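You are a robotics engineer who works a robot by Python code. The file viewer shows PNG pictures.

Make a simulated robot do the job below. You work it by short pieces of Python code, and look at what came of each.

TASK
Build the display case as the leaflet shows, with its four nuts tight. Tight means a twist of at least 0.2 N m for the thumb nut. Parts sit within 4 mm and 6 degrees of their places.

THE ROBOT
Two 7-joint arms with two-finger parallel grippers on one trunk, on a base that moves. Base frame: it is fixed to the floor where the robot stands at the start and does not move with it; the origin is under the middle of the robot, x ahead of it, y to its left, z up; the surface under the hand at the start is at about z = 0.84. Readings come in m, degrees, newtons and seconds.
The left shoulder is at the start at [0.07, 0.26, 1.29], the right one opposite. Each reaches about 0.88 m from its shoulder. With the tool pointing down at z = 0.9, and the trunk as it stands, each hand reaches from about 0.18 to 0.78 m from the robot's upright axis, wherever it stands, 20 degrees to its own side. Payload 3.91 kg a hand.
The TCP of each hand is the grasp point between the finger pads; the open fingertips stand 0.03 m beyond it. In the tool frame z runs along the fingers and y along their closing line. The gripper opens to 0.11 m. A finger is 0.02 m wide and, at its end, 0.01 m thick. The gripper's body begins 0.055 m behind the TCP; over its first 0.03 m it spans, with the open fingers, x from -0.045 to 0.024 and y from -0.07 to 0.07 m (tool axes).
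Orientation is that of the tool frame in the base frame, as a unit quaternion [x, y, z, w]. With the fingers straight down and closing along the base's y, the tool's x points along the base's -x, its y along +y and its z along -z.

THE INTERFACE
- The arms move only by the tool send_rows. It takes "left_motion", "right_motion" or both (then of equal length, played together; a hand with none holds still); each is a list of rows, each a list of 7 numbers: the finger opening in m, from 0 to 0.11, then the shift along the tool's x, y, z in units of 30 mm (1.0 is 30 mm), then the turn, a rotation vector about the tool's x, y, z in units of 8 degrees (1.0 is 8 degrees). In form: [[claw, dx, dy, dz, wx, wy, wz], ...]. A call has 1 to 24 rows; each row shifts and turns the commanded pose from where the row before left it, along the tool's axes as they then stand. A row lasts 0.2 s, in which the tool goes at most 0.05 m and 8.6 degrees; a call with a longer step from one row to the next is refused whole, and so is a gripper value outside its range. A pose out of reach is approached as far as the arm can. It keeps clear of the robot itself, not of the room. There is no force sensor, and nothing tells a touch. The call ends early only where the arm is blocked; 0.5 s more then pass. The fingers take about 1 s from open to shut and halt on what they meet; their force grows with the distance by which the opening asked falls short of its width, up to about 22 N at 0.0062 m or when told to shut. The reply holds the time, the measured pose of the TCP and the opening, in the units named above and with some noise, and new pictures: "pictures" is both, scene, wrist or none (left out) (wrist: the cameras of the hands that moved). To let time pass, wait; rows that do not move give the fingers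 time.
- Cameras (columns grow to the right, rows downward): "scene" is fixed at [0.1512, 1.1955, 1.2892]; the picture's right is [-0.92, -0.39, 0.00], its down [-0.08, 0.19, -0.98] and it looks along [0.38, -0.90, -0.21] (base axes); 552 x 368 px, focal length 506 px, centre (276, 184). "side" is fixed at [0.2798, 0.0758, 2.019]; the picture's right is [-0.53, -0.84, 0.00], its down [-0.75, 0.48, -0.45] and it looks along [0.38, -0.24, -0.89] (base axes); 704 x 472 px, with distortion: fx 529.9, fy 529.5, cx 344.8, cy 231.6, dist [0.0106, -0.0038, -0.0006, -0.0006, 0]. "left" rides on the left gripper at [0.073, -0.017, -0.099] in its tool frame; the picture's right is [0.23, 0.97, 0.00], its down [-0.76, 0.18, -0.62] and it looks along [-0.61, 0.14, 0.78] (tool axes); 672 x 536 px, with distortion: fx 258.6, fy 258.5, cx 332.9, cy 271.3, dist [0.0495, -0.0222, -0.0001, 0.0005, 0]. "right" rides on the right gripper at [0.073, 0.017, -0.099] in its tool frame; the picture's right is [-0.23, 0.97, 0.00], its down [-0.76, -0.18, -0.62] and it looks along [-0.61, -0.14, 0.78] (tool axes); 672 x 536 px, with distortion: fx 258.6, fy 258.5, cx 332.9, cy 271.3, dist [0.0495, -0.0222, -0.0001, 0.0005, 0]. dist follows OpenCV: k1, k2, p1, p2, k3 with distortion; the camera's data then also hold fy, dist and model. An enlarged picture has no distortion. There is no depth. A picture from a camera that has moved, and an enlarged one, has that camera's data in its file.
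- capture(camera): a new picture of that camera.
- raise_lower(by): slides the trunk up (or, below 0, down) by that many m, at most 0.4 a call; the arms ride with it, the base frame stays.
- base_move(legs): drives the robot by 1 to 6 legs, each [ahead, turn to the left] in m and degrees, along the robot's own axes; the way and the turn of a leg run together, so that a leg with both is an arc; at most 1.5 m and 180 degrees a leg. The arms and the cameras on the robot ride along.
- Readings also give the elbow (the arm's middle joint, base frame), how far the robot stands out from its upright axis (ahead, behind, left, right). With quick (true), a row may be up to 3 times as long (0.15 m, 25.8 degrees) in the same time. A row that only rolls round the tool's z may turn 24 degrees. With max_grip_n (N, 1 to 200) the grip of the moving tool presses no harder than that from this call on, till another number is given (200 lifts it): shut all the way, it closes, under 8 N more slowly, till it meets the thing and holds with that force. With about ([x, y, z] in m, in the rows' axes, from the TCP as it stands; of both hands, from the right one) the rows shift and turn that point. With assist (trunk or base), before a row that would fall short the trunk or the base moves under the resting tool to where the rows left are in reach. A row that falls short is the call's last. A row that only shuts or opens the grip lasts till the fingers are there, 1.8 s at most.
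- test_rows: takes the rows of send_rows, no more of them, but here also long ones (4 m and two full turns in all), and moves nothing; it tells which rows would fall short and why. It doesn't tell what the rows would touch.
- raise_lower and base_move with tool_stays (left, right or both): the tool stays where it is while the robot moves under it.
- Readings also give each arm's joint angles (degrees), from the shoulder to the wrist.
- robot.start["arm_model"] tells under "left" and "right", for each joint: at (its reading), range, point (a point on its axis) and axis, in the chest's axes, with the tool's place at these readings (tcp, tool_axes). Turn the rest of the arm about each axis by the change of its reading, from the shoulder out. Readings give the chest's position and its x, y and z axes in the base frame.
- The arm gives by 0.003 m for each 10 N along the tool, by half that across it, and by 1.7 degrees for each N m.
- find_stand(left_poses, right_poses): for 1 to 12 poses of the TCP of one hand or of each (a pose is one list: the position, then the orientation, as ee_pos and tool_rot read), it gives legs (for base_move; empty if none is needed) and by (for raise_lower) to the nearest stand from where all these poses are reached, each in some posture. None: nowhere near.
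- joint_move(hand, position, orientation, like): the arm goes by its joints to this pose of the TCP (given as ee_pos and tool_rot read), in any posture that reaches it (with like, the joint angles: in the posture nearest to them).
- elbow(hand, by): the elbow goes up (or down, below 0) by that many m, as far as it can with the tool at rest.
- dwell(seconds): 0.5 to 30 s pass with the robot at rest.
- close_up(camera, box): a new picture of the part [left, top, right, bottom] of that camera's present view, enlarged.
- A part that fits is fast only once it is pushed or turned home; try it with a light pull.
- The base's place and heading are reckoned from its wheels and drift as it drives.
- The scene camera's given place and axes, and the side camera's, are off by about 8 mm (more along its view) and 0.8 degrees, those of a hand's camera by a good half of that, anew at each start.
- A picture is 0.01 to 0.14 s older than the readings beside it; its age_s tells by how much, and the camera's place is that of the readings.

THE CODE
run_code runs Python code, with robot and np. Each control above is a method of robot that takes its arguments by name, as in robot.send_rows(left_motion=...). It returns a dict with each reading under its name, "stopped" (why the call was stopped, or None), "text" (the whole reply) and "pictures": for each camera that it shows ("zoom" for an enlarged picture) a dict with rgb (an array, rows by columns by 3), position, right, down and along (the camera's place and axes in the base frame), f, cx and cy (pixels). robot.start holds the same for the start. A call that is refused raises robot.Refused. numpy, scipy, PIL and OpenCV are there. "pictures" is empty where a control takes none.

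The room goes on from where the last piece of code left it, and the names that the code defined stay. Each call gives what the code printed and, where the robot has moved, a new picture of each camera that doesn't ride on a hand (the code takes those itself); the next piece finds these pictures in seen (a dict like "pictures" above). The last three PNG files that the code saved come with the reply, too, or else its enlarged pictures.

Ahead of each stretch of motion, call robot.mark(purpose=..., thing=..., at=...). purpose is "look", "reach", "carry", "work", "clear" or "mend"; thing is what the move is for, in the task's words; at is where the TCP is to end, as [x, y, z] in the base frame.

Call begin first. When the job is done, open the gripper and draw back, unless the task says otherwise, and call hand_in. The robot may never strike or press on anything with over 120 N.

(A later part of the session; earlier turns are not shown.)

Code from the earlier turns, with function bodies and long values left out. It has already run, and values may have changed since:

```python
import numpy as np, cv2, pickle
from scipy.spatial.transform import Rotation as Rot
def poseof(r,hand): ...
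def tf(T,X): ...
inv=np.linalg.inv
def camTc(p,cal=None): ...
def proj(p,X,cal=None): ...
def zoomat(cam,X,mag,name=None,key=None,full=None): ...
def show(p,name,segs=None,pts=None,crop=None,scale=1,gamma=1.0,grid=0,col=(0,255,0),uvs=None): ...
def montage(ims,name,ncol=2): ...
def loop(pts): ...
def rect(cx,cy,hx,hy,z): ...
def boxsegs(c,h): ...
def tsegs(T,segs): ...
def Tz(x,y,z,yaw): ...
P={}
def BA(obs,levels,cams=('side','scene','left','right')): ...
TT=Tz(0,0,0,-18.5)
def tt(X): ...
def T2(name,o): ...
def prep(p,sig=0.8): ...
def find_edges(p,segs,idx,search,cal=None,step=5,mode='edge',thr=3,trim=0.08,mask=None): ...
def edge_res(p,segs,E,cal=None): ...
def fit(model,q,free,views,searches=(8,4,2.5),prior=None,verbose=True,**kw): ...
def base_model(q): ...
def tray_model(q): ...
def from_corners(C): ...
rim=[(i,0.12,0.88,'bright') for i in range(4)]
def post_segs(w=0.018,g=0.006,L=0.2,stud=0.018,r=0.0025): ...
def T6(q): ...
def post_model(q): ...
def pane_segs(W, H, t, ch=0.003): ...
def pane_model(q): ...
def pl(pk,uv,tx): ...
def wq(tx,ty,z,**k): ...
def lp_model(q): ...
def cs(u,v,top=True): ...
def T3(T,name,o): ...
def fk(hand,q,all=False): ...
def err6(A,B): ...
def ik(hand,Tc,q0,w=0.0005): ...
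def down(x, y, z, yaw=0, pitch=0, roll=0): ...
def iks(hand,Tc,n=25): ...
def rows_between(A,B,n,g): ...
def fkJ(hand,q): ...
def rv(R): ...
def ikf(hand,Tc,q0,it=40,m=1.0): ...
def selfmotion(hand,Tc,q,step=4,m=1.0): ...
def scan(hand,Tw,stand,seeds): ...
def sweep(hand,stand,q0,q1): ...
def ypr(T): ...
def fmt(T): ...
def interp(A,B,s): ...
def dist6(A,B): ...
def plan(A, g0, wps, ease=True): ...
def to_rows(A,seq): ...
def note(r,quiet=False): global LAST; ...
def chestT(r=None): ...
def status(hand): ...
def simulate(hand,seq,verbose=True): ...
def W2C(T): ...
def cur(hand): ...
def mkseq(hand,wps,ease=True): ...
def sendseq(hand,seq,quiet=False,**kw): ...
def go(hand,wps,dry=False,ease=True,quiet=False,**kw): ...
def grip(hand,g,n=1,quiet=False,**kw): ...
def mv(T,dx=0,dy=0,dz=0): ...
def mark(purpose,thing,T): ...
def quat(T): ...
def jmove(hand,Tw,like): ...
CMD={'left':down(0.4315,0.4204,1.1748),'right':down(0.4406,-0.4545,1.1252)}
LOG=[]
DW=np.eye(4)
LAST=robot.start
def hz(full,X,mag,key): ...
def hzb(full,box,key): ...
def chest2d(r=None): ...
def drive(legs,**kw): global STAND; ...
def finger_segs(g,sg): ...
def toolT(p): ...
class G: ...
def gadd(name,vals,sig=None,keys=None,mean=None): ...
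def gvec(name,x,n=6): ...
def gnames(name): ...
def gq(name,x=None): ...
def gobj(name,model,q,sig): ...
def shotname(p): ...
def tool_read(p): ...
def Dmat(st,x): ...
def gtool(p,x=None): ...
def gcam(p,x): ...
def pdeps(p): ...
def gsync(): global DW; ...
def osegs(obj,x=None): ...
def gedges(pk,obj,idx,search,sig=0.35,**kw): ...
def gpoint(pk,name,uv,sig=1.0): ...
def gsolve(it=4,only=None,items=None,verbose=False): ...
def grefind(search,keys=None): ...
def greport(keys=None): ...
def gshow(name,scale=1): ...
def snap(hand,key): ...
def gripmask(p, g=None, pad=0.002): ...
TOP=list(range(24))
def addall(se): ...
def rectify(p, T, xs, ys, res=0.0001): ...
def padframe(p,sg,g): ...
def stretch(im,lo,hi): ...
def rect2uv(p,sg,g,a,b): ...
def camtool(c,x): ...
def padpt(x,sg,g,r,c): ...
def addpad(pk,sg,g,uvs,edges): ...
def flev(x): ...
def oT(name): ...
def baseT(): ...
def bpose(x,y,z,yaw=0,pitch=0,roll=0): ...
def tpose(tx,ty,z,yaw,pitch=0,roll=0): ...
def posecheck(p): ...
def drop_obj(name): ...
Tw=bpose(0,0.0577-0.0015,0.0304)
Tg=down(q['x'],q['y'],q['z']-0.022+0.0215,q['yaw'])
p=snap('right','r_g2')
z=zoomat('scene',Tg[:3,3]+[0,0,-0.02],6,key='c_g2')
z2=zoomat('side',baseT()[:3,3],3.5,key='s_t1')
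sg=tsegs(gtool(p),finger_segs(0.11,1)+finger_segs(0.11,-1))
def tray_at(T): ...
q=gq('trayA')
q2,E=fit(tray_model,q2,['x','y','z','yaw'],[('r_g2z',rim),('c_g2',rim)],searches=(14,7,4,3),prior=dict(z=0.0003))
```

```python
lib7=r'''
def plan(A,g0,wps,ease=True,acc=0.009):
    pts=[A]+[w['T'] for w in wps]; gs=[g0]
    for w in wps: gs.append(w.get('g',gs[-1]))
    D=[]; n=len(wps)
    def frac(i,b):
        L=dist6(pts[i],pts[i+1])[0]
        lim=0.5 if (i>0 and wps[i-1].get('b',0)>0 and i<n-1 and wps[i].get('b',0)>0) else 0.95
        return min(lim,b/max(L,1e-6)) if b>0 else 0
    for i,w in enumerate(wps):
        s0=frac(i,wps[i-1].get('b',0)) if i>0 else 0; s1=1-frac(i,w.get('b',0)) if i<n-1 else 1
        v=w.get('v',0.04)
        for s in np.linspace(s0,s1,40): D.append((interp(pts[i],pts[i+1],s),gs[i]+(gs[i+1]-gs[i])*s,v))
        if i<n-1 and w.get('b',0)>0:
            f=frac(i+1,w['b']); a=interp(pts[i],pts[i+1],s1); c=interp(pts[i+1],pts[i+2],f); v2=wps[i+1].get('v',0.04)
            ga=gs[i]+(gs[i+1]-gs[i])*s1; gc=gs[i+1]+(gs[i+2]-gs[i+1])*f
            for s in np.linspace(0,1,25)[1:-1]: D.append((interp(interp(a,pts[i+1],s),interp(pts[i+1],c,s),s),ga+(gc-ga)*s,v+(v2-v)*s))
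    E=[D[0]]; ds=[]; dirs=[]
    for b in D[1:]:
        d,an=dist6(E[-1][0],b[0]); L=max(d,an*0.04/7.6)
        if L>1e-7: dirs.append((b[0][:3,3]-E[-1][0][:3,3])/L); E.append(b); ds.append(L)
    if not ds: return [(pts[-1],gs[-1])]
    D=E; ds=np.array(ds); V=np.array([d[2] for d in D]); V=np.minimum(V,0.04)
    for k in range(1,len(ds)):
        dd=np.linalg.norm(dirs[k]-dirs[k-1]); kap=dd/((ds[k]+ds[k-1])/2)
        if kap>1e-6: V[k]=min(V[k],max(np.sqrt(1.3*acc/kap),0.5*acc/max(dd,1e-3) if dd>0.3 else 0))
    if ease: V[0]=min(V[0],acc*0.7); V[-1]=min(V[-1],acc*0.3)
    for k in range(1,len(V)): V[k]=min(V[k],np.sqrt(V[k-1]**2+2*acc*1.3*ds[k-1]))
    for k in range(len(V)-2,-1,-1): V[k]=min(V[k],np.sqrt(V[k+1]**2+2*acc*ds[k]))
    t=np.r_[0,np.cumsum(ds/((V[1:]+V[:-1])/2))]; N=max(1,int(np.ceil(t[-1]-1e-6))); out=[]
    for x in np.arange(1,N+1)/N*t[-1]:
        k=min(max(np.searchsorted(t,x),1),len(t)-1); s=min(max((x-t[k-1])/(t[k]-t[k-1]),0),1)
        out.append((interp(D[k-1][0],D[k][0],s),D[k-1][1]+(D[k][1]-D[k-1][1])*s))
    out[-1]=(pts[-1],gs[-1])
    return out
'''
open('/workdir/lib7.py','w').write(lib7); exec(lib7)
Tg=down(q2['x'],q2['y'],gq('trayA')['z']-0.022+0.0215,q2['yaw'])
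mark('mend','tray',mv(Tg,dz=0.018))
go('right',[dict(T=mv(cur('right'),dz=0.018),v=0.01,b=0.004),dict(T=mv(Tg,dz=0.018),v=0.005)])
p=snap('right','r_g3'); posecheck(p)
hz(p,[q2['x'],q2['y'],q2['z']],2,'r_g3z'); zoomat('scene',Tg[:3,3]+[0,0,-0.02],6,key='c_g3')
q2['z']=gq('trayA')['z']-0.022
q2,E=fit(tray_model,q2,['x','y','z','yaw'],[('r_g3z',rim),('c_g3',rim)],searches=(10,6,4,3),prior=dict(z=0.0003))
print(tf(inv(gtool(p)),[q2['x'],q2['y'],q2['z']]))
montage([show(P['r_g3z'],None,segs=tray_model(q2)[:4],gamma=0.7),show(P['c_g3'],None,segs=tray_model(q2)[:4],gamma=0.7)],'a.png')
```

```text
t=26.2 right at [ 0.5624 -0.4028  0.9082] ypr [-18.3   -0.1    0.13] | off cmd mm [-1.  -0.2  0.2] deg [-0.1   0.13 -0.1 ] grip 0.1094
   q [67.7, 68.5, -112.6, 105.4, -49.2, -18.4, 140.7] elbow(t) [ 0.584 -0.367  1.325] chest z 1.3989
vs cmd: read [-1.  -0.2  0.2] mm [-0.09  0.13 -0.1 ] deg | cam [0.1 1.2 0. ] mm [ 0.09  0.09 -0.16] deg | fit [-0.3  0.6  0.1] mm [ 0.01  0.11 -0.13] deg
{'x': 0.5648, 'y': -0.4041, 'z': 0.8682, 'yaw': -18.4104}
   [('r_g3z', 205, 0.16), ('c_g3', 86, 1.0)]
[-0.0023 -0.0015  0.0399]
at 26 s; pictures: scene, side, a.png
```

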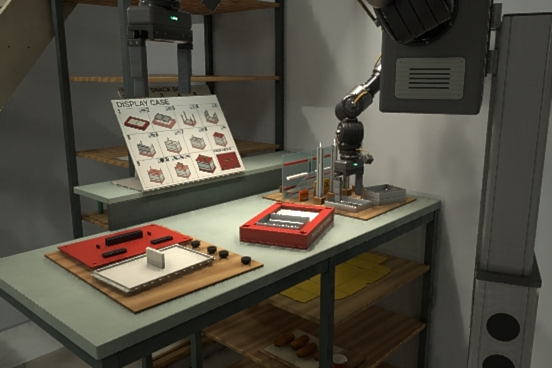

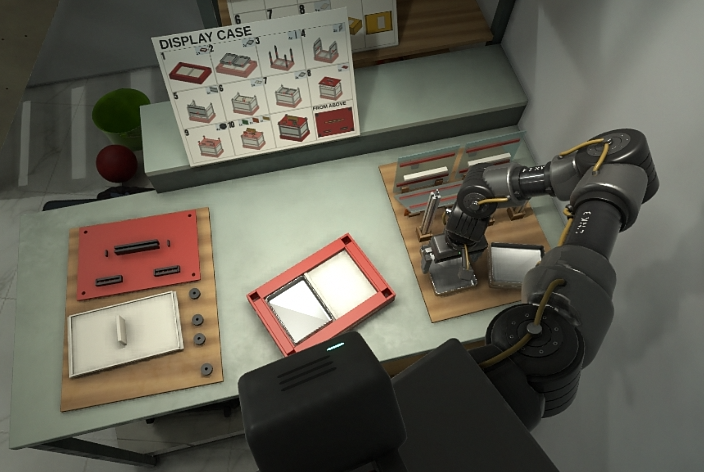

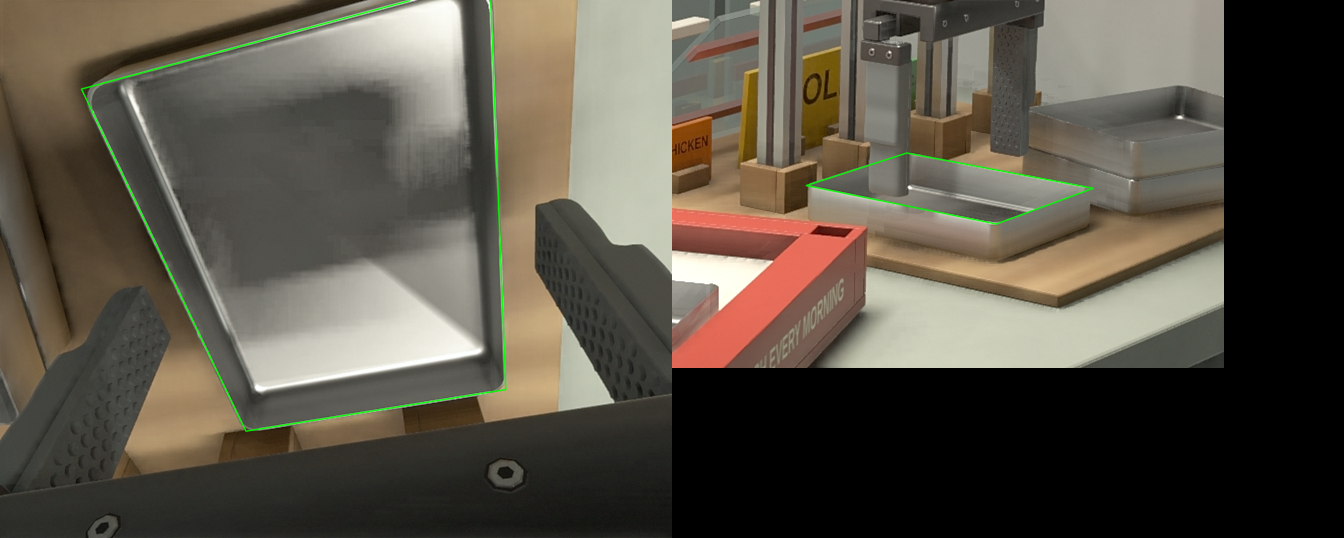

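```python
def rel(hand,p,Ttarget):
    # command that brings the hand from its fitted true pose to Ttarget
    return Ttarget@inv(gtool(p))@cur(hand)
Tg=down(q2['x'],q2['y'],q2['z']+0.0218,q2['yaw'])
mark('reach','tray',Tg)
go('right',[dict(T=rel('right',p,Tg),v=0.008)])
grip('right',0.0,max_grip_n=14)
Tg=cur('right'); Tw=bpose(0,-0.0575,0.0304)
mark('carry','tray',Tw)
go('right',[dict(T=mv(Tg,dz=0.075),v=0.03,b=0.035),dict(T=mv(Tw,dz=0.05),v=0.04,b=0.025),dict(T=mv(Tw,dz=0.022),v=0.015)])
p=snap('right','r_h2'); 
hzb(p,[120,0,456,268],'r_h2a'); hzb(p,[336,0,672,268],'r_h2b'); hzb(p,[170,60,470,330],'r_h2t')
for se in(12,6,3):
    gedges('r_h2a','base',[3,(7,0.1,0.95),0,8,9,10,11],se); gedges('r_h2b','base',[3,2,(7,0.1,0.5),20,22,21,23],se); gsolve(2)
greport([('r_h2a','base'),('r_h2b','base')]); posecheck(p)
T=gtool(p); c=tf(T,[0,0,0.0218]); qh=dict(q2,x=c[0],y=c[1],z=c[2],yaw=ypr(T)[0])
qh,E=fit(tray_model,qh,['x','y','z','yaw'],[('r_h2t',rim)],searches=(8,4,3),mask=gripmask(P['r_h2t']))
print('tray in base frame',tf(inv(baseT()),[qh['x'],qh['y'],qh['z']]),qh['yaw']-gq('base')['yaw'],'in tool',tf(inv(T),[qh['x'],qh['y'],qh['z']]))
montage([show(P[k],None,segs=osegs('base')[:24]+tray_model(qh)[:4],gamma=0.7) for k in('r_h2a','r_h2b')],'a.png')
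```

```text
t=27.0 right at [ 0.5638 -0.4038  0.8903] ypr [-18.3   -0.1    0.13] | off cmd mm [-1.3  0.9  0.4] deg [-0.08  0.24 -0.02] grip 0.1094
   q [65.3, 66.8, -112.7, 102.1, -46.6, -17.9, 139.0] elbow(t) [ 0.587 -0.359  1.315] chest z 1.3988
t=28.0 right at [ 0.5638 -0.4033  0.8902] ypr [-18.3   -0.1    0.13] | off cmd mm [-1.3  1.4  0.3] deg [-0.08  0.24 -0.02] grip 0.0994
   q [65.2, 66.8, -112.6, 102.2, -46.6, -18.0, 139.1] elbow(t) [ 0.587 -0.359  1.315] chest z 1.3988
t=31.3 right at [ 0.6582 -0.1664  0.9337] ypr [2.07 0.11 0.23] | off cmd mm [-1.7  1.3 -1.9] deg [-0.23 -0.12  0.26] grip 0.0994
   q [73.4, 33.5, -108.1, 102.7, -66.1, -19.5, 156.0] elbow(t) [ 0.689 -0.161  1.295] chest z 1.3989
[('r_h2a', 'base', 146, 0.45), ('r_h2b', 'base', 101, 0.17)]
vs cmd: read [-1.7  1.3 -1.9] mm [-0.23 -0.12  0.26] deg | cam [-2.8  1.9 -2.6] mm [-0.05 -0.12  0.09] deg | fit [-2.5  1.9 -2.2] mm [-0.23 -0.05  0.32] deg
{'x': 0.6573, 'y': -0.1659, 'z': 0.9116, 'yaw': 2.0548}
   [('r_h2t', 129, 0.07)]
tray in base frame [-0.0025 -0.0556  0.0284] 0.245430331038059 in tool [-0.0001 -0.0002  0.0218]
at 31 s; pictures: scene, side, a.png
```

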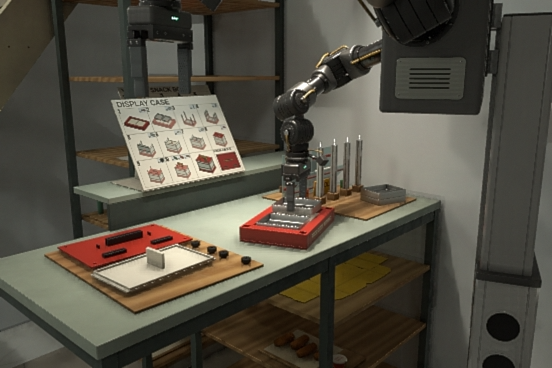

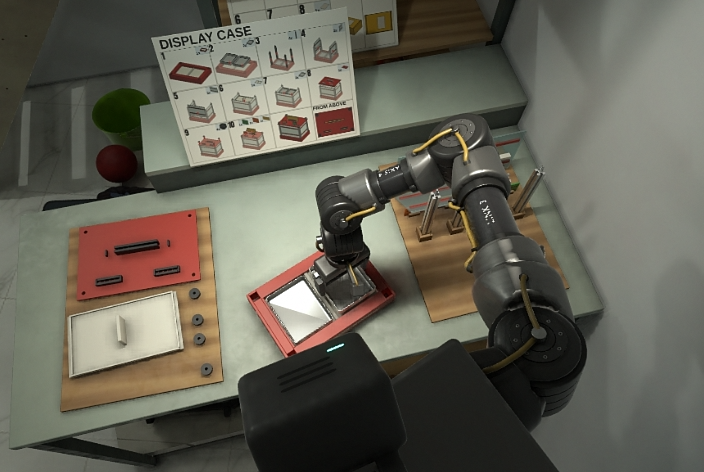

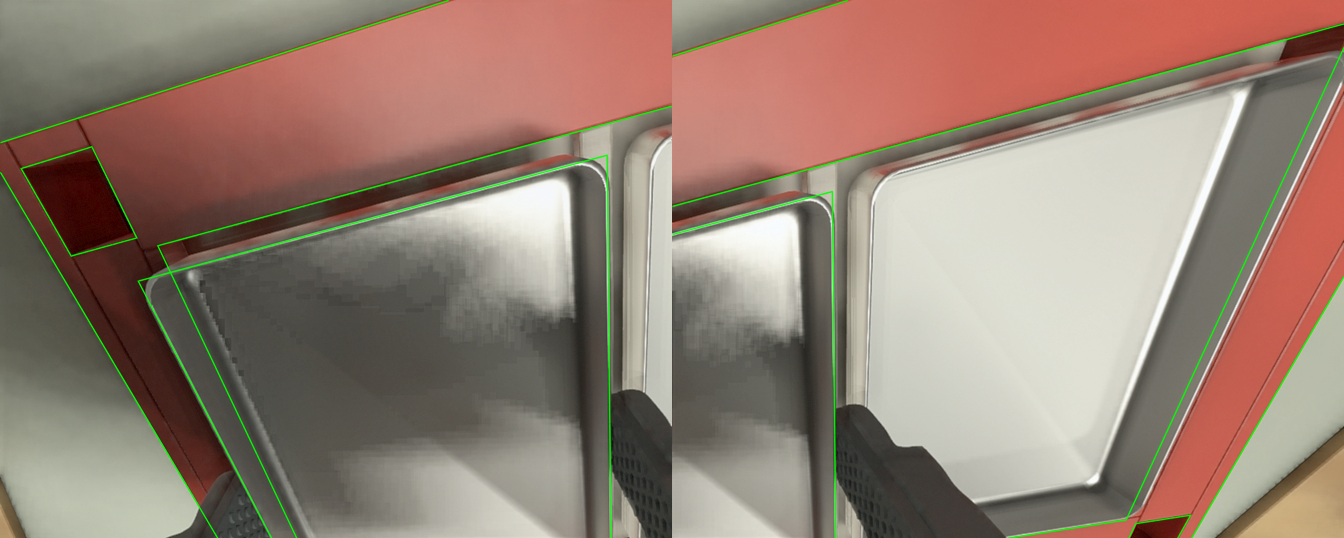

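```python
Tw=bpose(0,-0.0575,0.0304)
Tc=rel('right',p,Tw); Tc[2,3]-=0.001
go('right',[dict(T=mv(Tc,dz=0.016),v=0.006,b=0.002),dict(T=Tc,v=0.006)])
p=snap('right','r_h3'); hzb(p,[120,0,456,268],'r_h3a'); hzb(p,[336,0,672,268],'r_h3b')
for se in(12,6,3):
    gedges('r_h3a','base',[3,(7,0.1,0.95),0,8,9,10,11],se); gedges('r_h3b','base',[3,2,(7,0.1,0.5),20,22,21,23],se); gsolve(2)
posecheck(p); print(tf(inv(baseT()),gtool(p)[:3,3]))
show(P['r_h3a'],'a.png',segs=osegs('base')[:24],gamma=0.7)
```

```text
t=32.6 right at [ 0.6607 -0.1678  0.9146] ypr [ 1.32 -0.    0.11] | off cmd mm [-1.7  1.9 -0.1] deg [-0.35 -0.05 -0.17] grip 0.0994
   q [71.4, 33.0, -108.2, 99.0, -64.0, -19.7, 153.3] elbow(t) [ 0.686 -0.161  1.287] chest z 1.3997
vs cmd: read [-1.7  1.9 -0.1] mm [-0.35 -0.05 -0.17] deg | cam [-2.7  2.3 -1.1] mm [-0.32 -0.04 -0.07] deg | fit [-1.6  2.  -0. ] mm [-0.36 -0.12  0.05] deg
[ 0.001  -0.0575  0.0319]
at 33 s; pictures: scene, side, a.png
```

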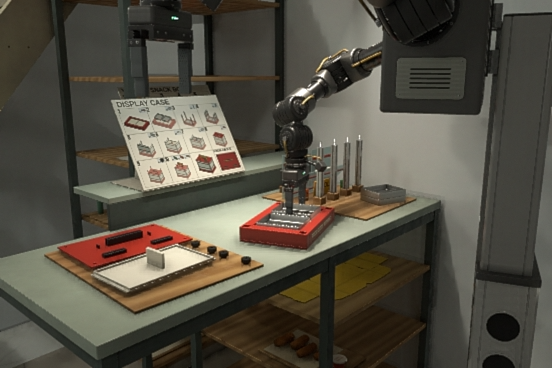

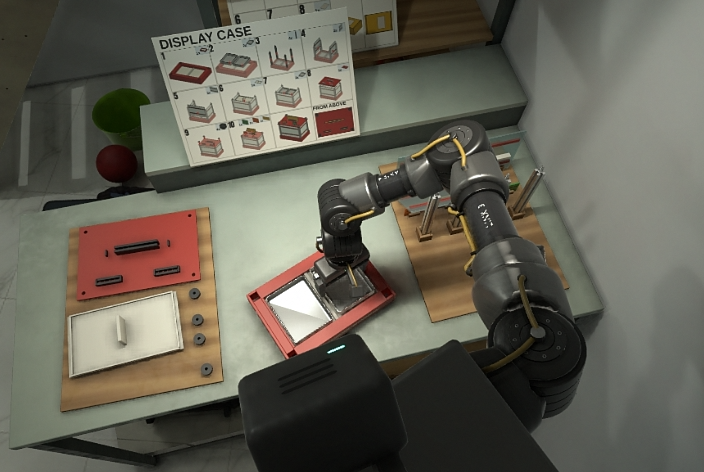

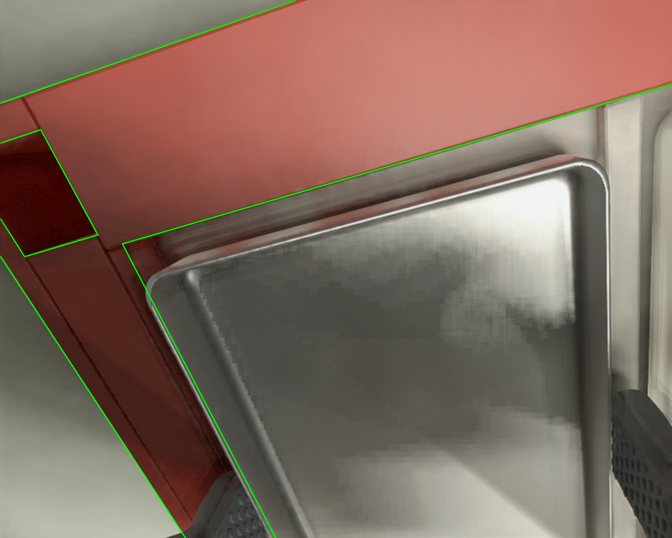

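```python
CMD['right']=mv(CMD['right'],-0.0015,0.0013,0)
Tc=mv(cur('right'),dz=-0.0018)
sendseq('right',[(W2C(Tc),0.0),(W2C(Tc),0.0),(W2C(Tc),0.106)],quiet=True)
def post_grasp(i,yaw,bias=0.0007):
    q=gq('post%d'%i); d=TT[:3,0]*-bias
    return down(q['x']+d[0],q['y']+d[1],q['z']-0.02,yaw)
Tg=post_grasp(0,71.7)
mark('clear','tray',mv(Tc,dz=0.05))
w=[dict(T=mv(Tc,dz=0.05),v=0.03,b=0.025,g=0.106),dict(T=mv(down(0.66,-0.29,1.13,45)),v=0.04,b=0.08,g=0.06),dict(T=mv(Tg,dz=0.1),v=0.035,b=0.03,g=0.045),dict(T=Tg,v=0.02)]
seq=go('right',w,dry=True)
for N,g in seq: print(tt((DW@N)[:3,3]).round(3),ypr(N)[0].round(0),round(g,3))
```

```text
sim: rows 19 worst 0.0 end q [  89.   64. -113.   99.  -66.   -4.   53.] min elbow ty -0.348
[0.68  0.05  0.925] 2.0 0.106
[0.681 0.05  0.948] 2.0 0.105
[0.683 0.041 0.975] 5.0 0.102
[0.688 0.028 0.995] 10.0 0.097
[0.694 0.009 1.022] 17.0 0.09
[ 0.7   -0.011  1.051] 25.0 0.082
[ 0.707 -0.031  1.079] 32.0 0.075
[ 0.714 -0.053  1.101] 39.0 0.069
[ 0.722 -0.076  1.117] 46.0 0.063
[ 0.731 -0.101  1.125] 53.0 0.057
[ 0.741 -0.127  1.125] 60.0 0.052
[ 0.75  -0.15   1.123] 65.0 0.049
[ 0.756 -0.166  1.117] 69.0 0.047
[ 0.76  -0.175  1.104] 71.0 0.046
[ 0.76  -0.176  1.083] 72.0 0.045
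[ 0.76  -0.176  1.064] 72.0 0.045
[ 0.76  -0.176  1.044] 72.0 0.045
[ 0.76  -0.176  1.028] 72.0 0.045
[ 0.76  -0.176  1.021] 72.0 0.045
at 33 s; pictures: scene, side
```

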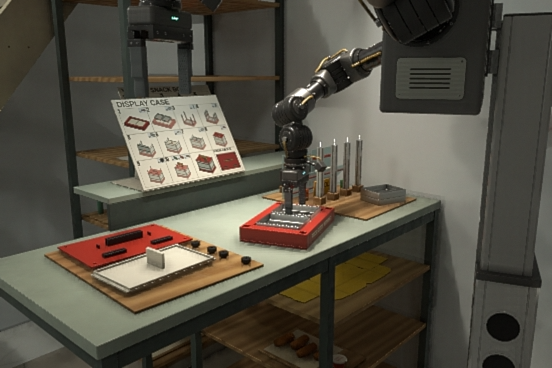

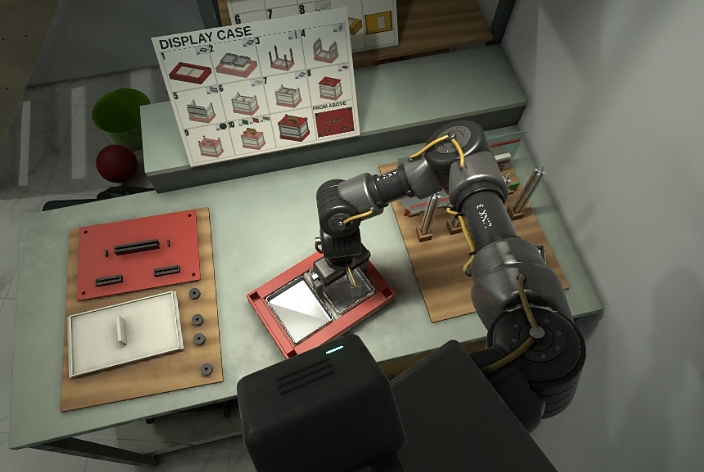

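```python
mark('reach','post',Tg)
go('right',w)
p=snap('right','r_p0g'); z=hz(p,oT('post0')[:3,3]+[0,0,-0.1],2.2,'r_p0gz')
z2=zoomat('side',baseT()[:3,3],3.5,key='s_t2')
z3=zoomat('scene',Tg[:3,3],6,key='c_p0g')
sg=tsegs(gtool(p),finger_segs(0.045,1)+finger_segs(0.045,-1))
montage([show(p,None,segs=osegs('post0'),gamma=0.7,crop=(0,0,672,400)),show(z,None,segs=osegs('post0'),gamma=0.7),show(z2,None,segs=tray_at(baseT()@Tz(0,0.0575,0.0075,0))+tray_at(baseT()@Tz(0,-0.0575,0.0075,0))),show(z3,None,segs=sg,gamma=0.7)],'a.png')
```

```text
t=37.6 right at [ 0.6662 -0.4074  1.0201] ypr [71.41 -0.   -0.  ] | off cmd mm [ 1.1  1.1 -0.9] deg [-0.    0.   -0.29] grip 0.0455
   q [94.8, 62.3, -122.6, 99.8, -61.7, -2.3, 55.5] elbow(t) [ 0.624 -0.332  1.398] chest z 1.3989
at 38 s; pictures: scene, side, a.png
```

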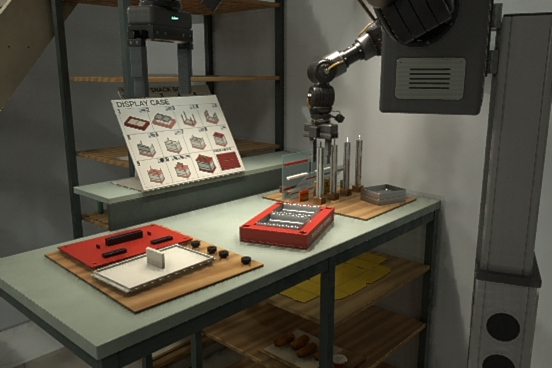

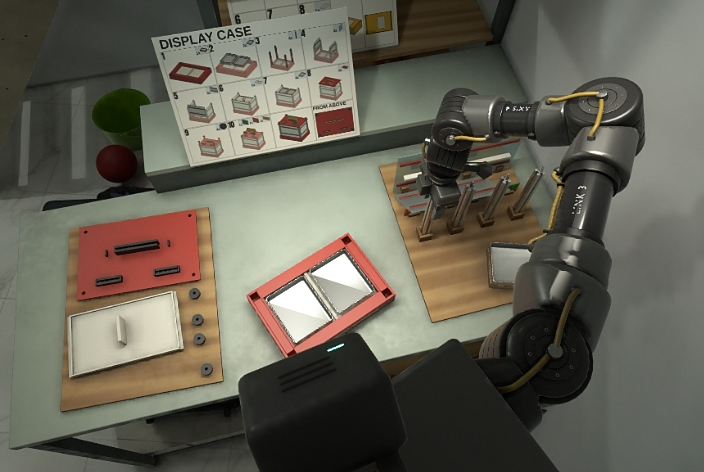

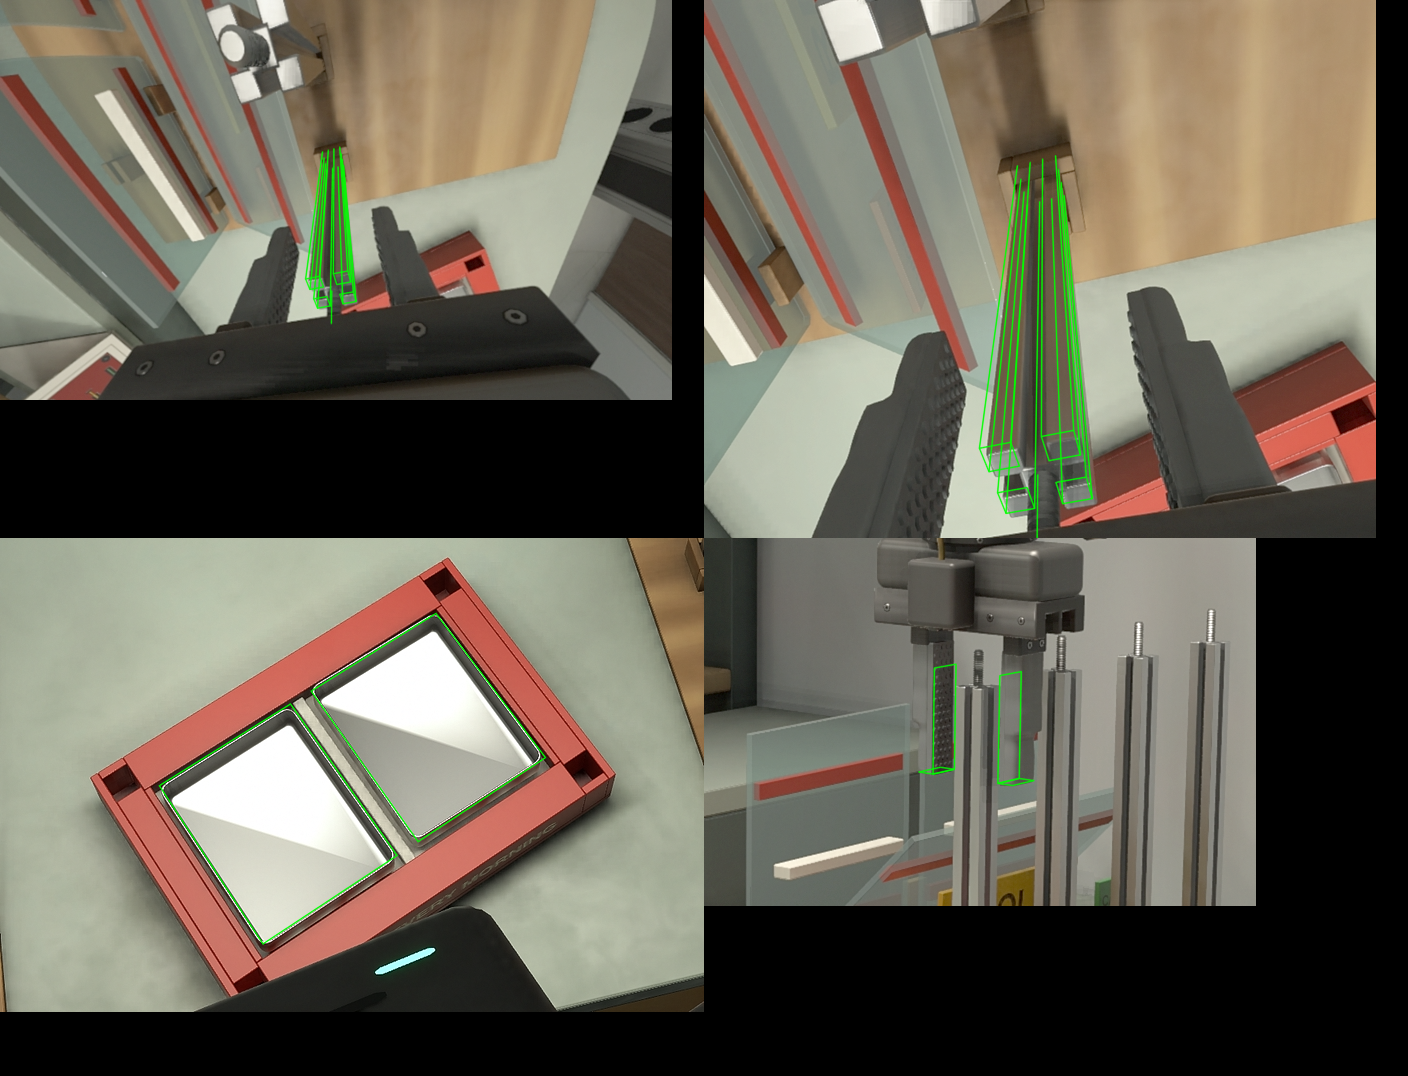

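```python
def post_idx(p,T,t0=0.03,t1=0.8,top=True):
    c=tf(inv(T),camTc(p)[:3,3]); C=np.array([(-1,-1),(1,-1),(1,1),(-1,1)])*0.009
    d=-c[:2]; ang=[np.arctan2(d[0]*(k-c[:2])[1]-d[1]*(k-c[:2])[0],d@(k-c[:2])) for k in C]
    idx=[(int(np.argmin(ang)),t0,t1),(int(np.argmax(ang)),t0,t1)]
    if top: idx+=[4,7,8,9,13,14,18,19]
    return idx
hz(p,oT('post0')[:3,3]+[0,0,-0.02],4,'r_p0gt'); hz(p,oT('post1')[:3,3],3,'r_p1gt'); hz(p,tf(baseT(),[-0.04,-0.13,0]),4,'r_p0gb')
for se in(14,8,4,3):
    gedges('r_p0gz','post0',post_idx(P['r_p0gz'],oT('post0')),se*0.6+1); gedges('r_p0gt','post0',post_idx(P['r_p0gt'],oT('post0')),se)
    gedges('r_p0gb','base',[0,3,8,9,10,11],se,mask=gripmask(P['r_p0gb']))
    gsolve(2)
for se in(20,10,5): gedges('r_p1gt','post1',[4,7,8,9,13,14,18,19],se,sig=1.0); gsolve(2)
greport([('r_p0gz','post0'),('r_p0gt','post0'),('r_p1gt','post1'),('r_p0gb','base')]); posecheck(p); gshow('cal_right',1000); gshow('post0');gshow('post1')
print('post top in tool',tf(inv(gtool(p)),oT('post0')[:3,3]),'yaw',gq('post0')['yaw']+90-ypr(gtool(p))[0])
montage([show(P['r_p0gt'],None,segs=osegs('post0'),gamma=0.7),show(P['r_p1gt'],None,segs=osegs('post1'),gamma=1)],'a.png')
```

```text
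[('r_p0gz', 'post0', 124, 0.34), ('r_p0gt', 'post0', 132, 0.41), ('r_p1gt', 'post1', 93, 1.35), ('r_p0gb', 'base', 49, 0.32)]
vs cmd: read [ 1.1  1.1 -0.9] mm [-0.    0.   -0.29] deg | cam [ 0.2  0.8 -0.5] mm [ 0.03  0.1  -0.19] deg | fit [ 0.3  0.2 -0.5] mm [ 0.1  -0.03 -0.09] deg
cal_right 0=-0.0247(0.1368) 1=1.4451(0.3524) 2=-3.7670(0.6480) 3=1.9905(0.7967) 4=-0.2670(0.8648) 5=-5.2532(0.6572)
post0 x=0.6649(0.0006) y=-0.4085(0.0005) z=1.0422(0.0007) yaw=-17.9332(0.1271) rx=-0.0985(0.0335) ry=-0.0128(0.0381) w=0.0176(0.0000) g=0.0056(0.0001)
post1 x=0.6398(0.0006) y=-0.4848(0.0005) z=1.0415(0.0007) yaw=-17.8734(0.2243) rx=-0.0032(0.0443) ry=0.0098(0.0448) w=0.0173(0.0000) g=0.0055(0.0002)
post top in tool [-0.0001  0.0003 -0.0217] yaw 0.4566862628330455
at 38 s; pictures: a.png
```

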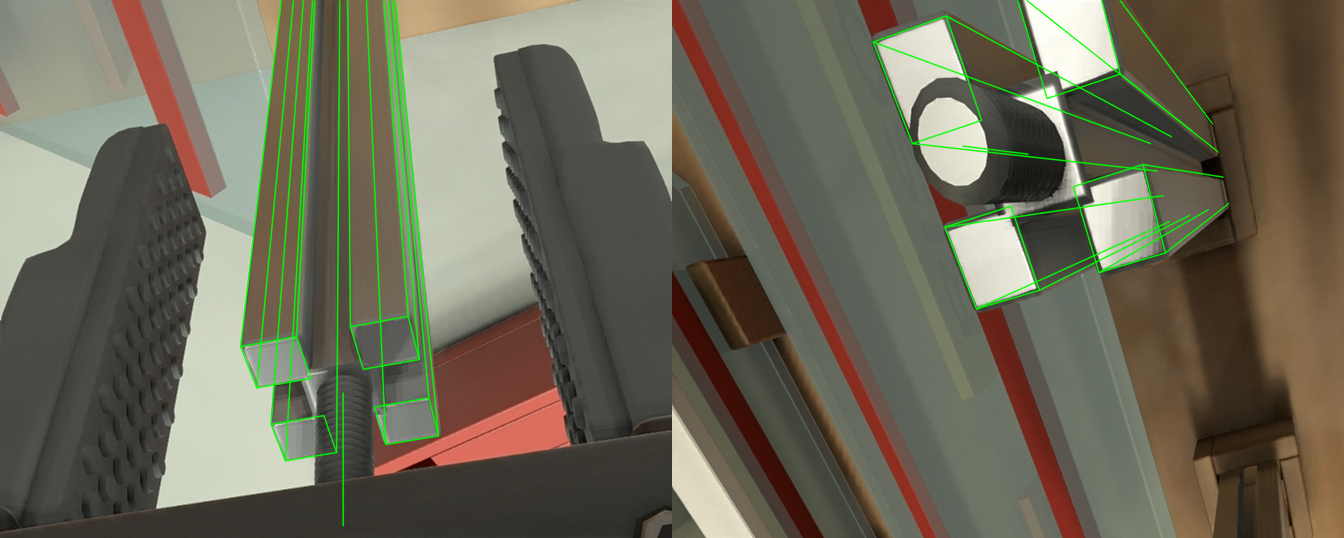

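```python
SOCK={'FR':(-0.08,-0.125),'BR':(0.08,-0.125),'BL':(0.08,0.125),'FL':(-0.08,0.125)}
def tmv(T,dx=0,dy=0,dz=0):
    d=TT[:3,:3]@np.array([dx,dy,dz]); return mv(T,*d)
grip('right',0.0,max_grip_n=200)
Tg=cur('right'); drop=0.196-0.0217
Th=bpose(*SOCK['BL'],drop+0.006,90)
mark('carry','post',mv(Th,dz=-0.042))
w=[dict(T=tmv(Tg,dx=-0.0012,dz=0.036),v=0.012,b=0.004),dict(T=tmv(Tg,dx=-0.025,dz=0.085),v=0.025,b=0.02),dict(T=mv(Th,dz=0.035),v=0.04,b=0.025),dict(T=Th,v=0.012)]
go('right',w)
p=snap('right','r_p0h'); posecheck(p)
S=tf(baseT(),[*SOCK['BL'],0])
hz(p,S,6,'r_p0hz'); zoomat('scene',S+[0,0,0.02],6,key='c_p0h'); zoomat('side',S+[0,0,0.03],6,key='s_p0h')
montage([show(p,None,gamma=0.7,crop=(0,0,672,400)),show(P['r_p0hz'],None,segs=osegs('base')[:24],gamma=0.7),show(P['c_p0h'],None,gamma=0.7,crop=(138,92,414,276),scale=2.4),show(P['s_p0h'],None,gamma=0.7)],'a.png')
```

```text
t=38.4 right at [ 0.6661 -0.408   1.0203] ypr [71.66  0.16 -0.03] | off cmd mm [ 1.2  0.9 -0.7] deg [ 0.16 -0.03 -0.04] grip 0.018
   q [94.8, 62.4, -122.6, 99.8, -61.7, -2.3, 55.2] elbow(t) [ 0.624 -0.333  1.398] chest z 1.3989
t=43.0 right at [0.734  0.0198 1.064 ] ypr [91.58 -0.08 -0.08] | off cmd mm [ 0.7  2.5 -0.5] deg [-0.08  0.08 -0.25] grip 0.018
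   q [94.7, 4.3, -113.6, 87.5, -67.1, 5.6, 82.4] elbow(t) [0.687 0.033 1.419] chest z 1.3991
vs cmd: read [ 0.7  2.5 -0.5] mm [-0.08  0.08 -0.25] deg | cam [ 0.6  2.8 -0.6] mm [-0.14  0.07 -0.2 ] deg | fit [ 0.7  2.7 -0.6] mm [-0.12  0.08 -0.22] deg
at 43 s; pictures: scene, side, a.png
```

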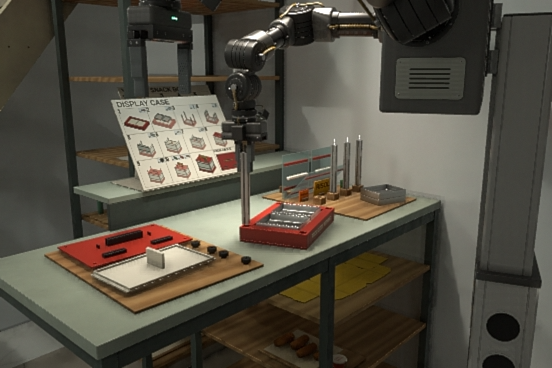

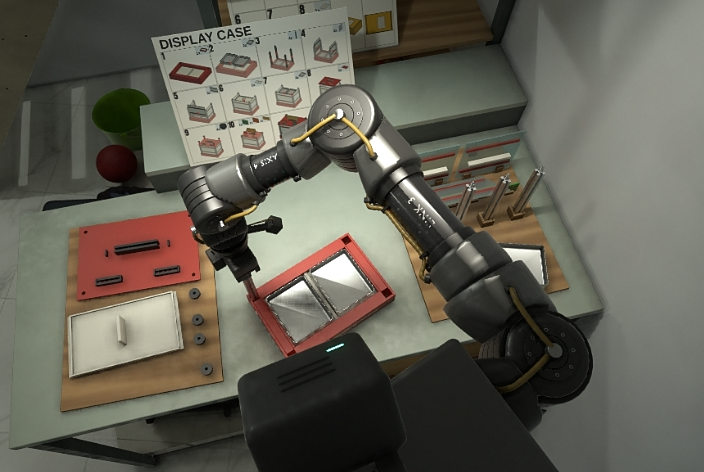

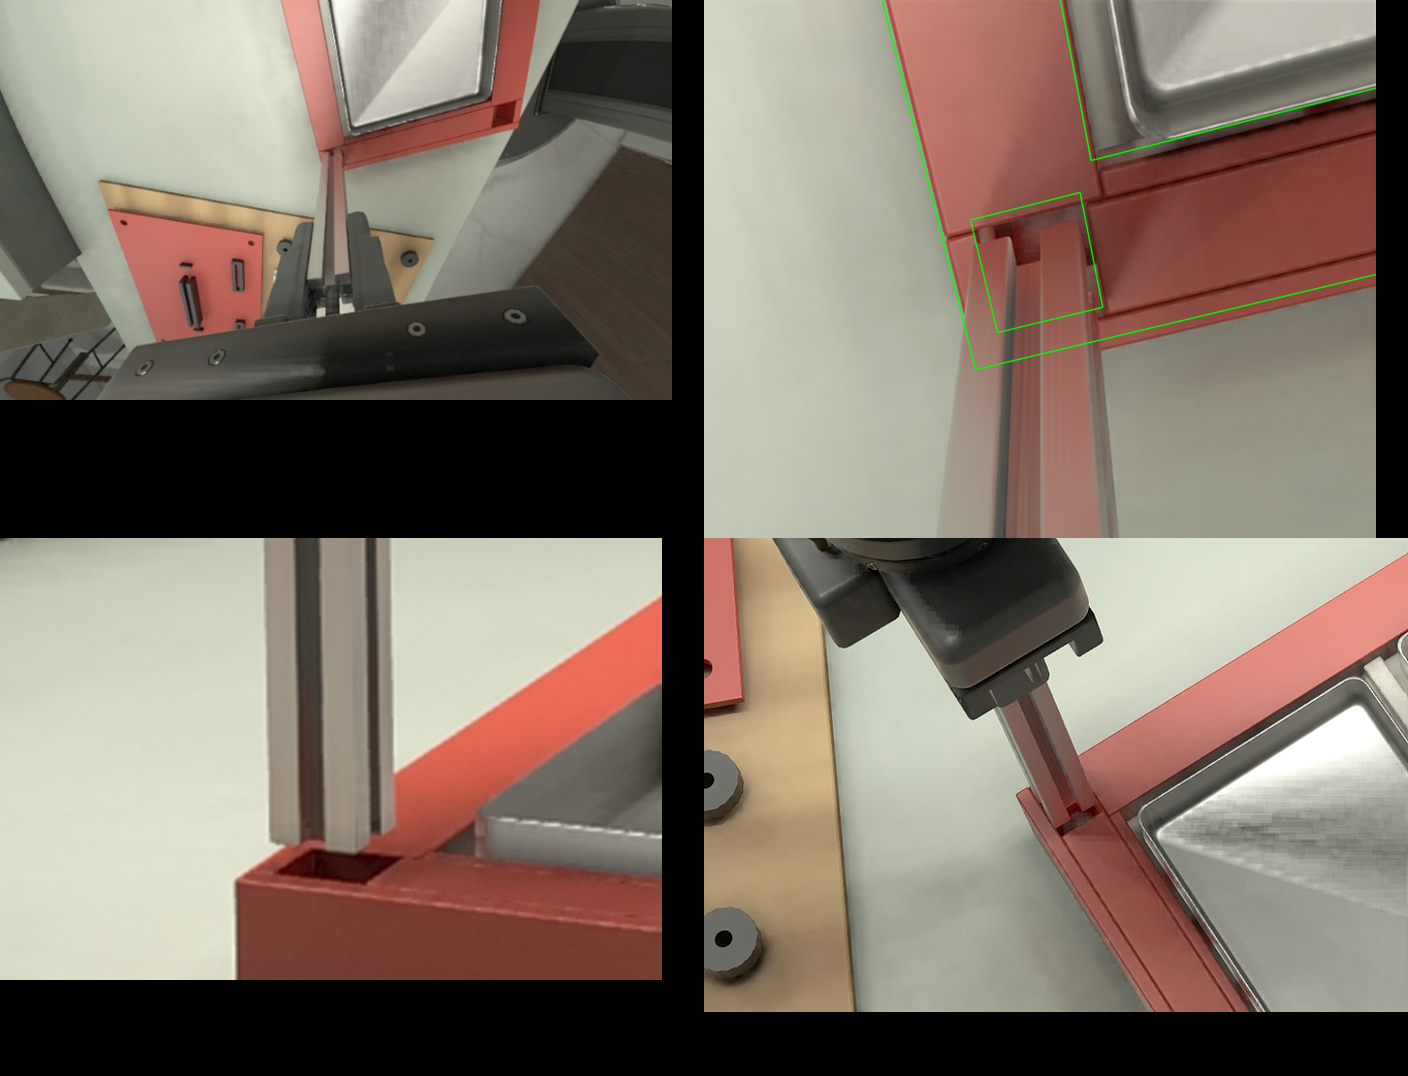

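```python
def postb_segs(w,g,L=0.196):
    h=w/2; S=[]
    for sx,sy in[(-1,-1),(1,-1),(1,1),(-1,1)]: S.append((np.array([sx*h,sy*h,0]),np.array([sx*h,sy*h,L])))  #0..3
    b=h-0.0004
    S+=loop(rect(0,0,b,b,0))  #4: -y,5: +x,6: +y,7: -x
    c=(h+g/2)/2; e=(h-g/2)/2
    for sx,sy in[(-1,-1),(1,-1),(1,1),(-1,1)]: S+=loop(rect(sx*c,sy*c,e,e,L)) #8..23
    return S
def postb_model(q): return tsegs(baseT()@T6(q),postb_segs(q['w'],0.0057,q['L']))
def sil(p,T,t0,t1):
    return post_idx(p,T,t0,t1,top=False)
def base_views(p,S,key):
    # enlarged views round the picture that show the base
    ks=[]
    for j,(x,y) in enumerate([(0.08,0.11),(-0.08,0.11),(0.08,-0.11),(-0.08,-0.11),(0.08,0),(-0.08,0)]):
        X=tf(baseT(),[x,y,0]); uv=proj(p,X)[0]; q=tf(inv(camTc(p)),X)
        if q[2]>0.05 and np.hypot(q[0],q[1])<1.6*q[2] and 10<uv[0]<662 and 10<uv[1]<330 and gripmask(p,pad=-0.002)(uv) and np.linalg.norm(X-S)>0.03: ks.append(key+'b%d'%j); hz(p,X,4,ks[-1])
    return ks
def occl(p,hulls,base=None):
    H,W=p['rgb'].shape[:2]; M=np.zeros((H,W),np.uint8); Tc=camTc(p)
    for sg in hulls:
        X=np.concatenate([np.linspace(a,b,10) for a,b in sg]); q=(X-Tc[:3,3])@Tc[:3,:3]; ok=(q[:,2]>0.01)&(np.hypot(q[:,0],q[:,1])<2.0*q[:,2])
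        if ok.sum()>2: cv2.fillConvexPoly(M,cv2.convexHull(np.clip(proj(p,X[ok]),-2e4,2e4).astype(np.int32)),1)
    gm=gripmask(p) if p['cam'] in('left','right') else (lambda uv:True)
    return lambda uv: M[int(uv[1]),int(uv[0])]==0 and gm(uv)
def postbox(T,L=0.216,h=0.0115): return tsegs(T,boxsegs((0,0,L/2),(h,h,L/2+0.001)))
def trayboxes(): return [tsegs(baseT(),boxsegs((0,s*0.0575,0.004),(0.0645,0.0525,0.0045))) for s in(1,-1)]
PLACED={}
def measure_post(p,key,sock,q0,tscene=0.5,use_side=True):
    S=tf(baseT(),[*SOCK[sock],0]); Tp=baseT()@T6(q0)
    ks=[key+'z']+base_views(p,S,key); hulls=[postbox(Tp)]+trayboxes()+[postbox(baseT()@T6(v)) for v in PLACED.values()]
    for se in(14,6,3):
        for k in ks: gedges(k,'base',TOP,se,mask=occl(P[k],hulls))
        gsolve(2,only=[shotname(p)])
    gsolve(2); posecheck(p); greport([(k,'base') for k in ks])
    hz(p,tf(Tp,[0,0,0.11]),2.2,key+'u')
    k2='c'+key[1:]; k3='s'+key[1:]
    def near_bottom(pp):
        c=tf(inv(Tp),camTc(pp)[:3,3]); out=[]
        for j,n in zip((4,5,6,7),[(0,-1),(1,0),(0,1),(-1,0)]):
            if c[:2]@n>0.03: out+=[(j,0.08,0.28),(j,0.72,0.92)]
        return out
    views=[(key+'z',sil(P[key+'z'],Tp,0.02,0.5)+near_bottom(p)),(key+'u',sil(p,Tp,0.3,0.72)),(k2,sil(P[k2],Tp,0.02,tscene)+near_bottom(P[k2]))]
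    if use_side: views.append((k3,sil(P[k3],Tp,0.03,0.5)))
    q,E=fit(postb_model,q0,['x','y','z','rx','ry','w'],views,searches=(9,5,3,2),prior=dict(w=0.0001))
    print('foot off socket mm',((np.array([q['x'],q['y']])-SOCK[sock])*1e3).round(2),'height',round(q['z']*1e3,2),'tilt',round(q['rx'],2),round(q['ry'],2))
    return q
def inhand(p,Trel): 
    T=inv(baseT())@gtool(p)@Trel; e=Rot.from_matrix(T[:3,:3]).as_euler('xyz',degrees=True); return dict(x=T[0,3],y=T[1,3],z=T[2,3],rx=e[0],ry=e[1],yaw=e[2])
def post_guess(p,drop):
    T=inv(baseT())@gtool(p); f=tf(T,[0,0,drop]); zz=-T[:3,2]
    return dict(x=f[0],y=f[1],z=f[2],rx=-np.degrees(zz[1]),ry=np.degrees(zz[0]),yaw=(ypr(T)[0]+45)%90-45,w=0.0177,L=0.196)
q=measure_post(p,'r_p0h','BL',post_guess(p,drop)); print(post_guess(p,drop))
def showpost(key,q):
    montage([show(P[key+'z'],None,segs=postb_model(q)[:8]+osegs('base')[:24],gamma=0.7,crop=(186,150,486,390),scale=2),show(P['c'+key[1:]],None,segs=postb_model(q)[:8]+osegs('base')[:24],gamma=0.7,crop=(196,130,356,258),scale=3.75)],'a.png')
showpost('r_p0h',q)
```

```text
vs cmd: read [ 0.7  2.5 -0.5] mm [-0.08  0.08 -0.25] deg | cam [ 0.6  2.8 -0.6] mm [-0.14  0.07 -0.2 ] deg | fit [ 0.8  2.3 -1.2] mm [-0.23  0.03 -0.06] deg
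[('r_p0hz', 'base', 47, 1.01), ('r_p0hb1', 'base', 99, 0.2)]
{'x': 0.0809, 'y': 0.1258, 'z': 0.006, 'rx': -0.0641, 'ry': 0.0749, 'w': 0.0177}
   [('r_p0hz', 112, 0.22), ('r_p0hu', 38, 0.18), ('c_p0h', 93, 0.17), ('s_p0h', 40, 0.26)]
foot off socket mm [0.92 0.76] height 5.98 tilt -0.06 0.07
{'x': np.float64(0.08107526765779548), 'y': np.float64(0.12639497397106247), 'z': np.float64(0.004415547653588425), 'rx': np.float64(-0.2286921446361098), 'ry': np.float64(0.042297096744076355), 'yaw': np.float64(-0.07783925037946915), 'w': 0.0177, 'L': 0.196}
at 43 s; pictures: a.png
```

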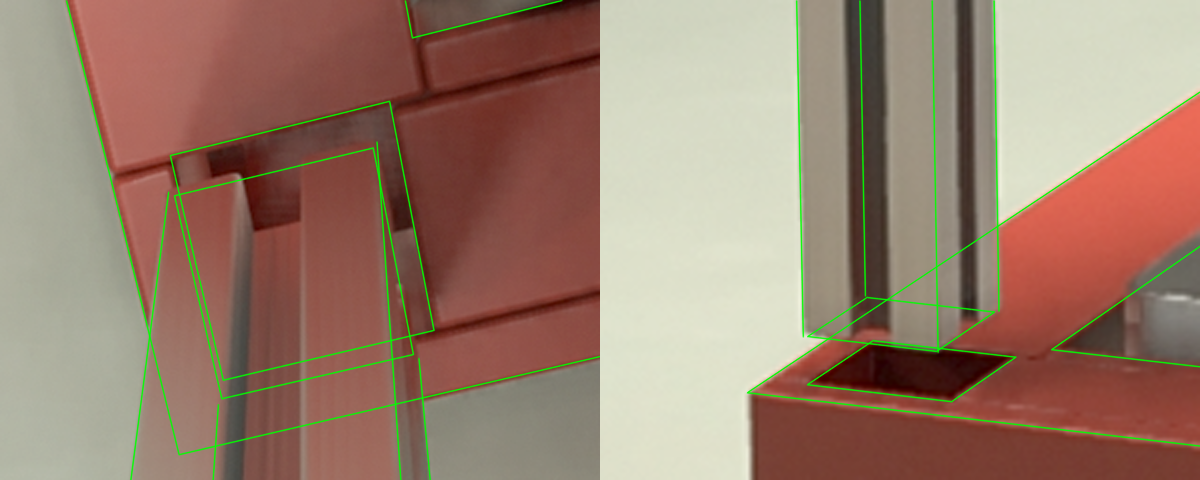

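```python
def bmv(T,dx=0,dy=0,dz=0):
    d=baseT()[:3,:3]@np.array([dx,dy,dz]); return mv(T,*d)
def look_post(key,sock,Trel=None,drop=None,**kw):
    p=snap('right',key); S=tf(baseT(),[*SOCK[sock],0])
    hz(p,S,6,key+'z'); zoomat('scene',S+[0,0,0.035],6,key='c'+key[1:]); zoomat('side',S+[0,0,0.05],6,key='s'+key[1:])
    q0=dict(inhand(p,Trel),w=0.0177,L=0.195) if Trel is not None else post_guess(p,drop)
    q=measure_post(p,key,sock,q0,**kw); showpost(key,q)
    return p,q,inv(gtool(p))@baseT()@T6(q)
Trel=inv(gtool(p))@baseT()@T6(q)
go('right',[dict(T=bmv(cur('right'),-0.0009,-0.0008,-0.004),v=0.002)])
p,q,Trel=look_post('r_p0i','BL',Trel)
```

```text
t=43.9 right at [0.733  0.017  1.0591] ypr [91.58 -0.16 -0.  ] | off cmd mm [ 0.6  0.5 -1.4] deg [-0.16 -0.   -0.25] grip 0.018
   q [94.8, 4.3, -114.9, 88.0, -65.8, 5.6, 82.9] elbow(t) [0.69  0.034 1.419] chest z 1.4008
vs cmd: read [ 0.6  0.5 -1.4] mm [-0.16 -0.   -0.25] deg | cam [-0.6  1.5 -0.5] mm [-0.27  0.07 -0.23] deg | fit [ 0.4  0.9 -0.8] mm [-0.23  0.04 -0.23] deg
[('r_p0iz', 'base', 26, 0.11), ('r_p0ib1', 'base', 99, 0.08)]
{'x': 0.0799, 'y': 0.1231, 'z': 0.0024, 'rx': -0.3231, 'ry': 0.0551, 'w': 0.0177}
   [('r_p0iz', 124, 0.21), ('r_p0iu', 37, 0.36), ('c_p0i', 93, 0.2), ('s_p0i', 38, 0.26)]
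foot off socket mm [-0.13 -1.85] height 2.38 tilt -0.32 0.06
at 44 s; pictures: scene, side, a.png
```

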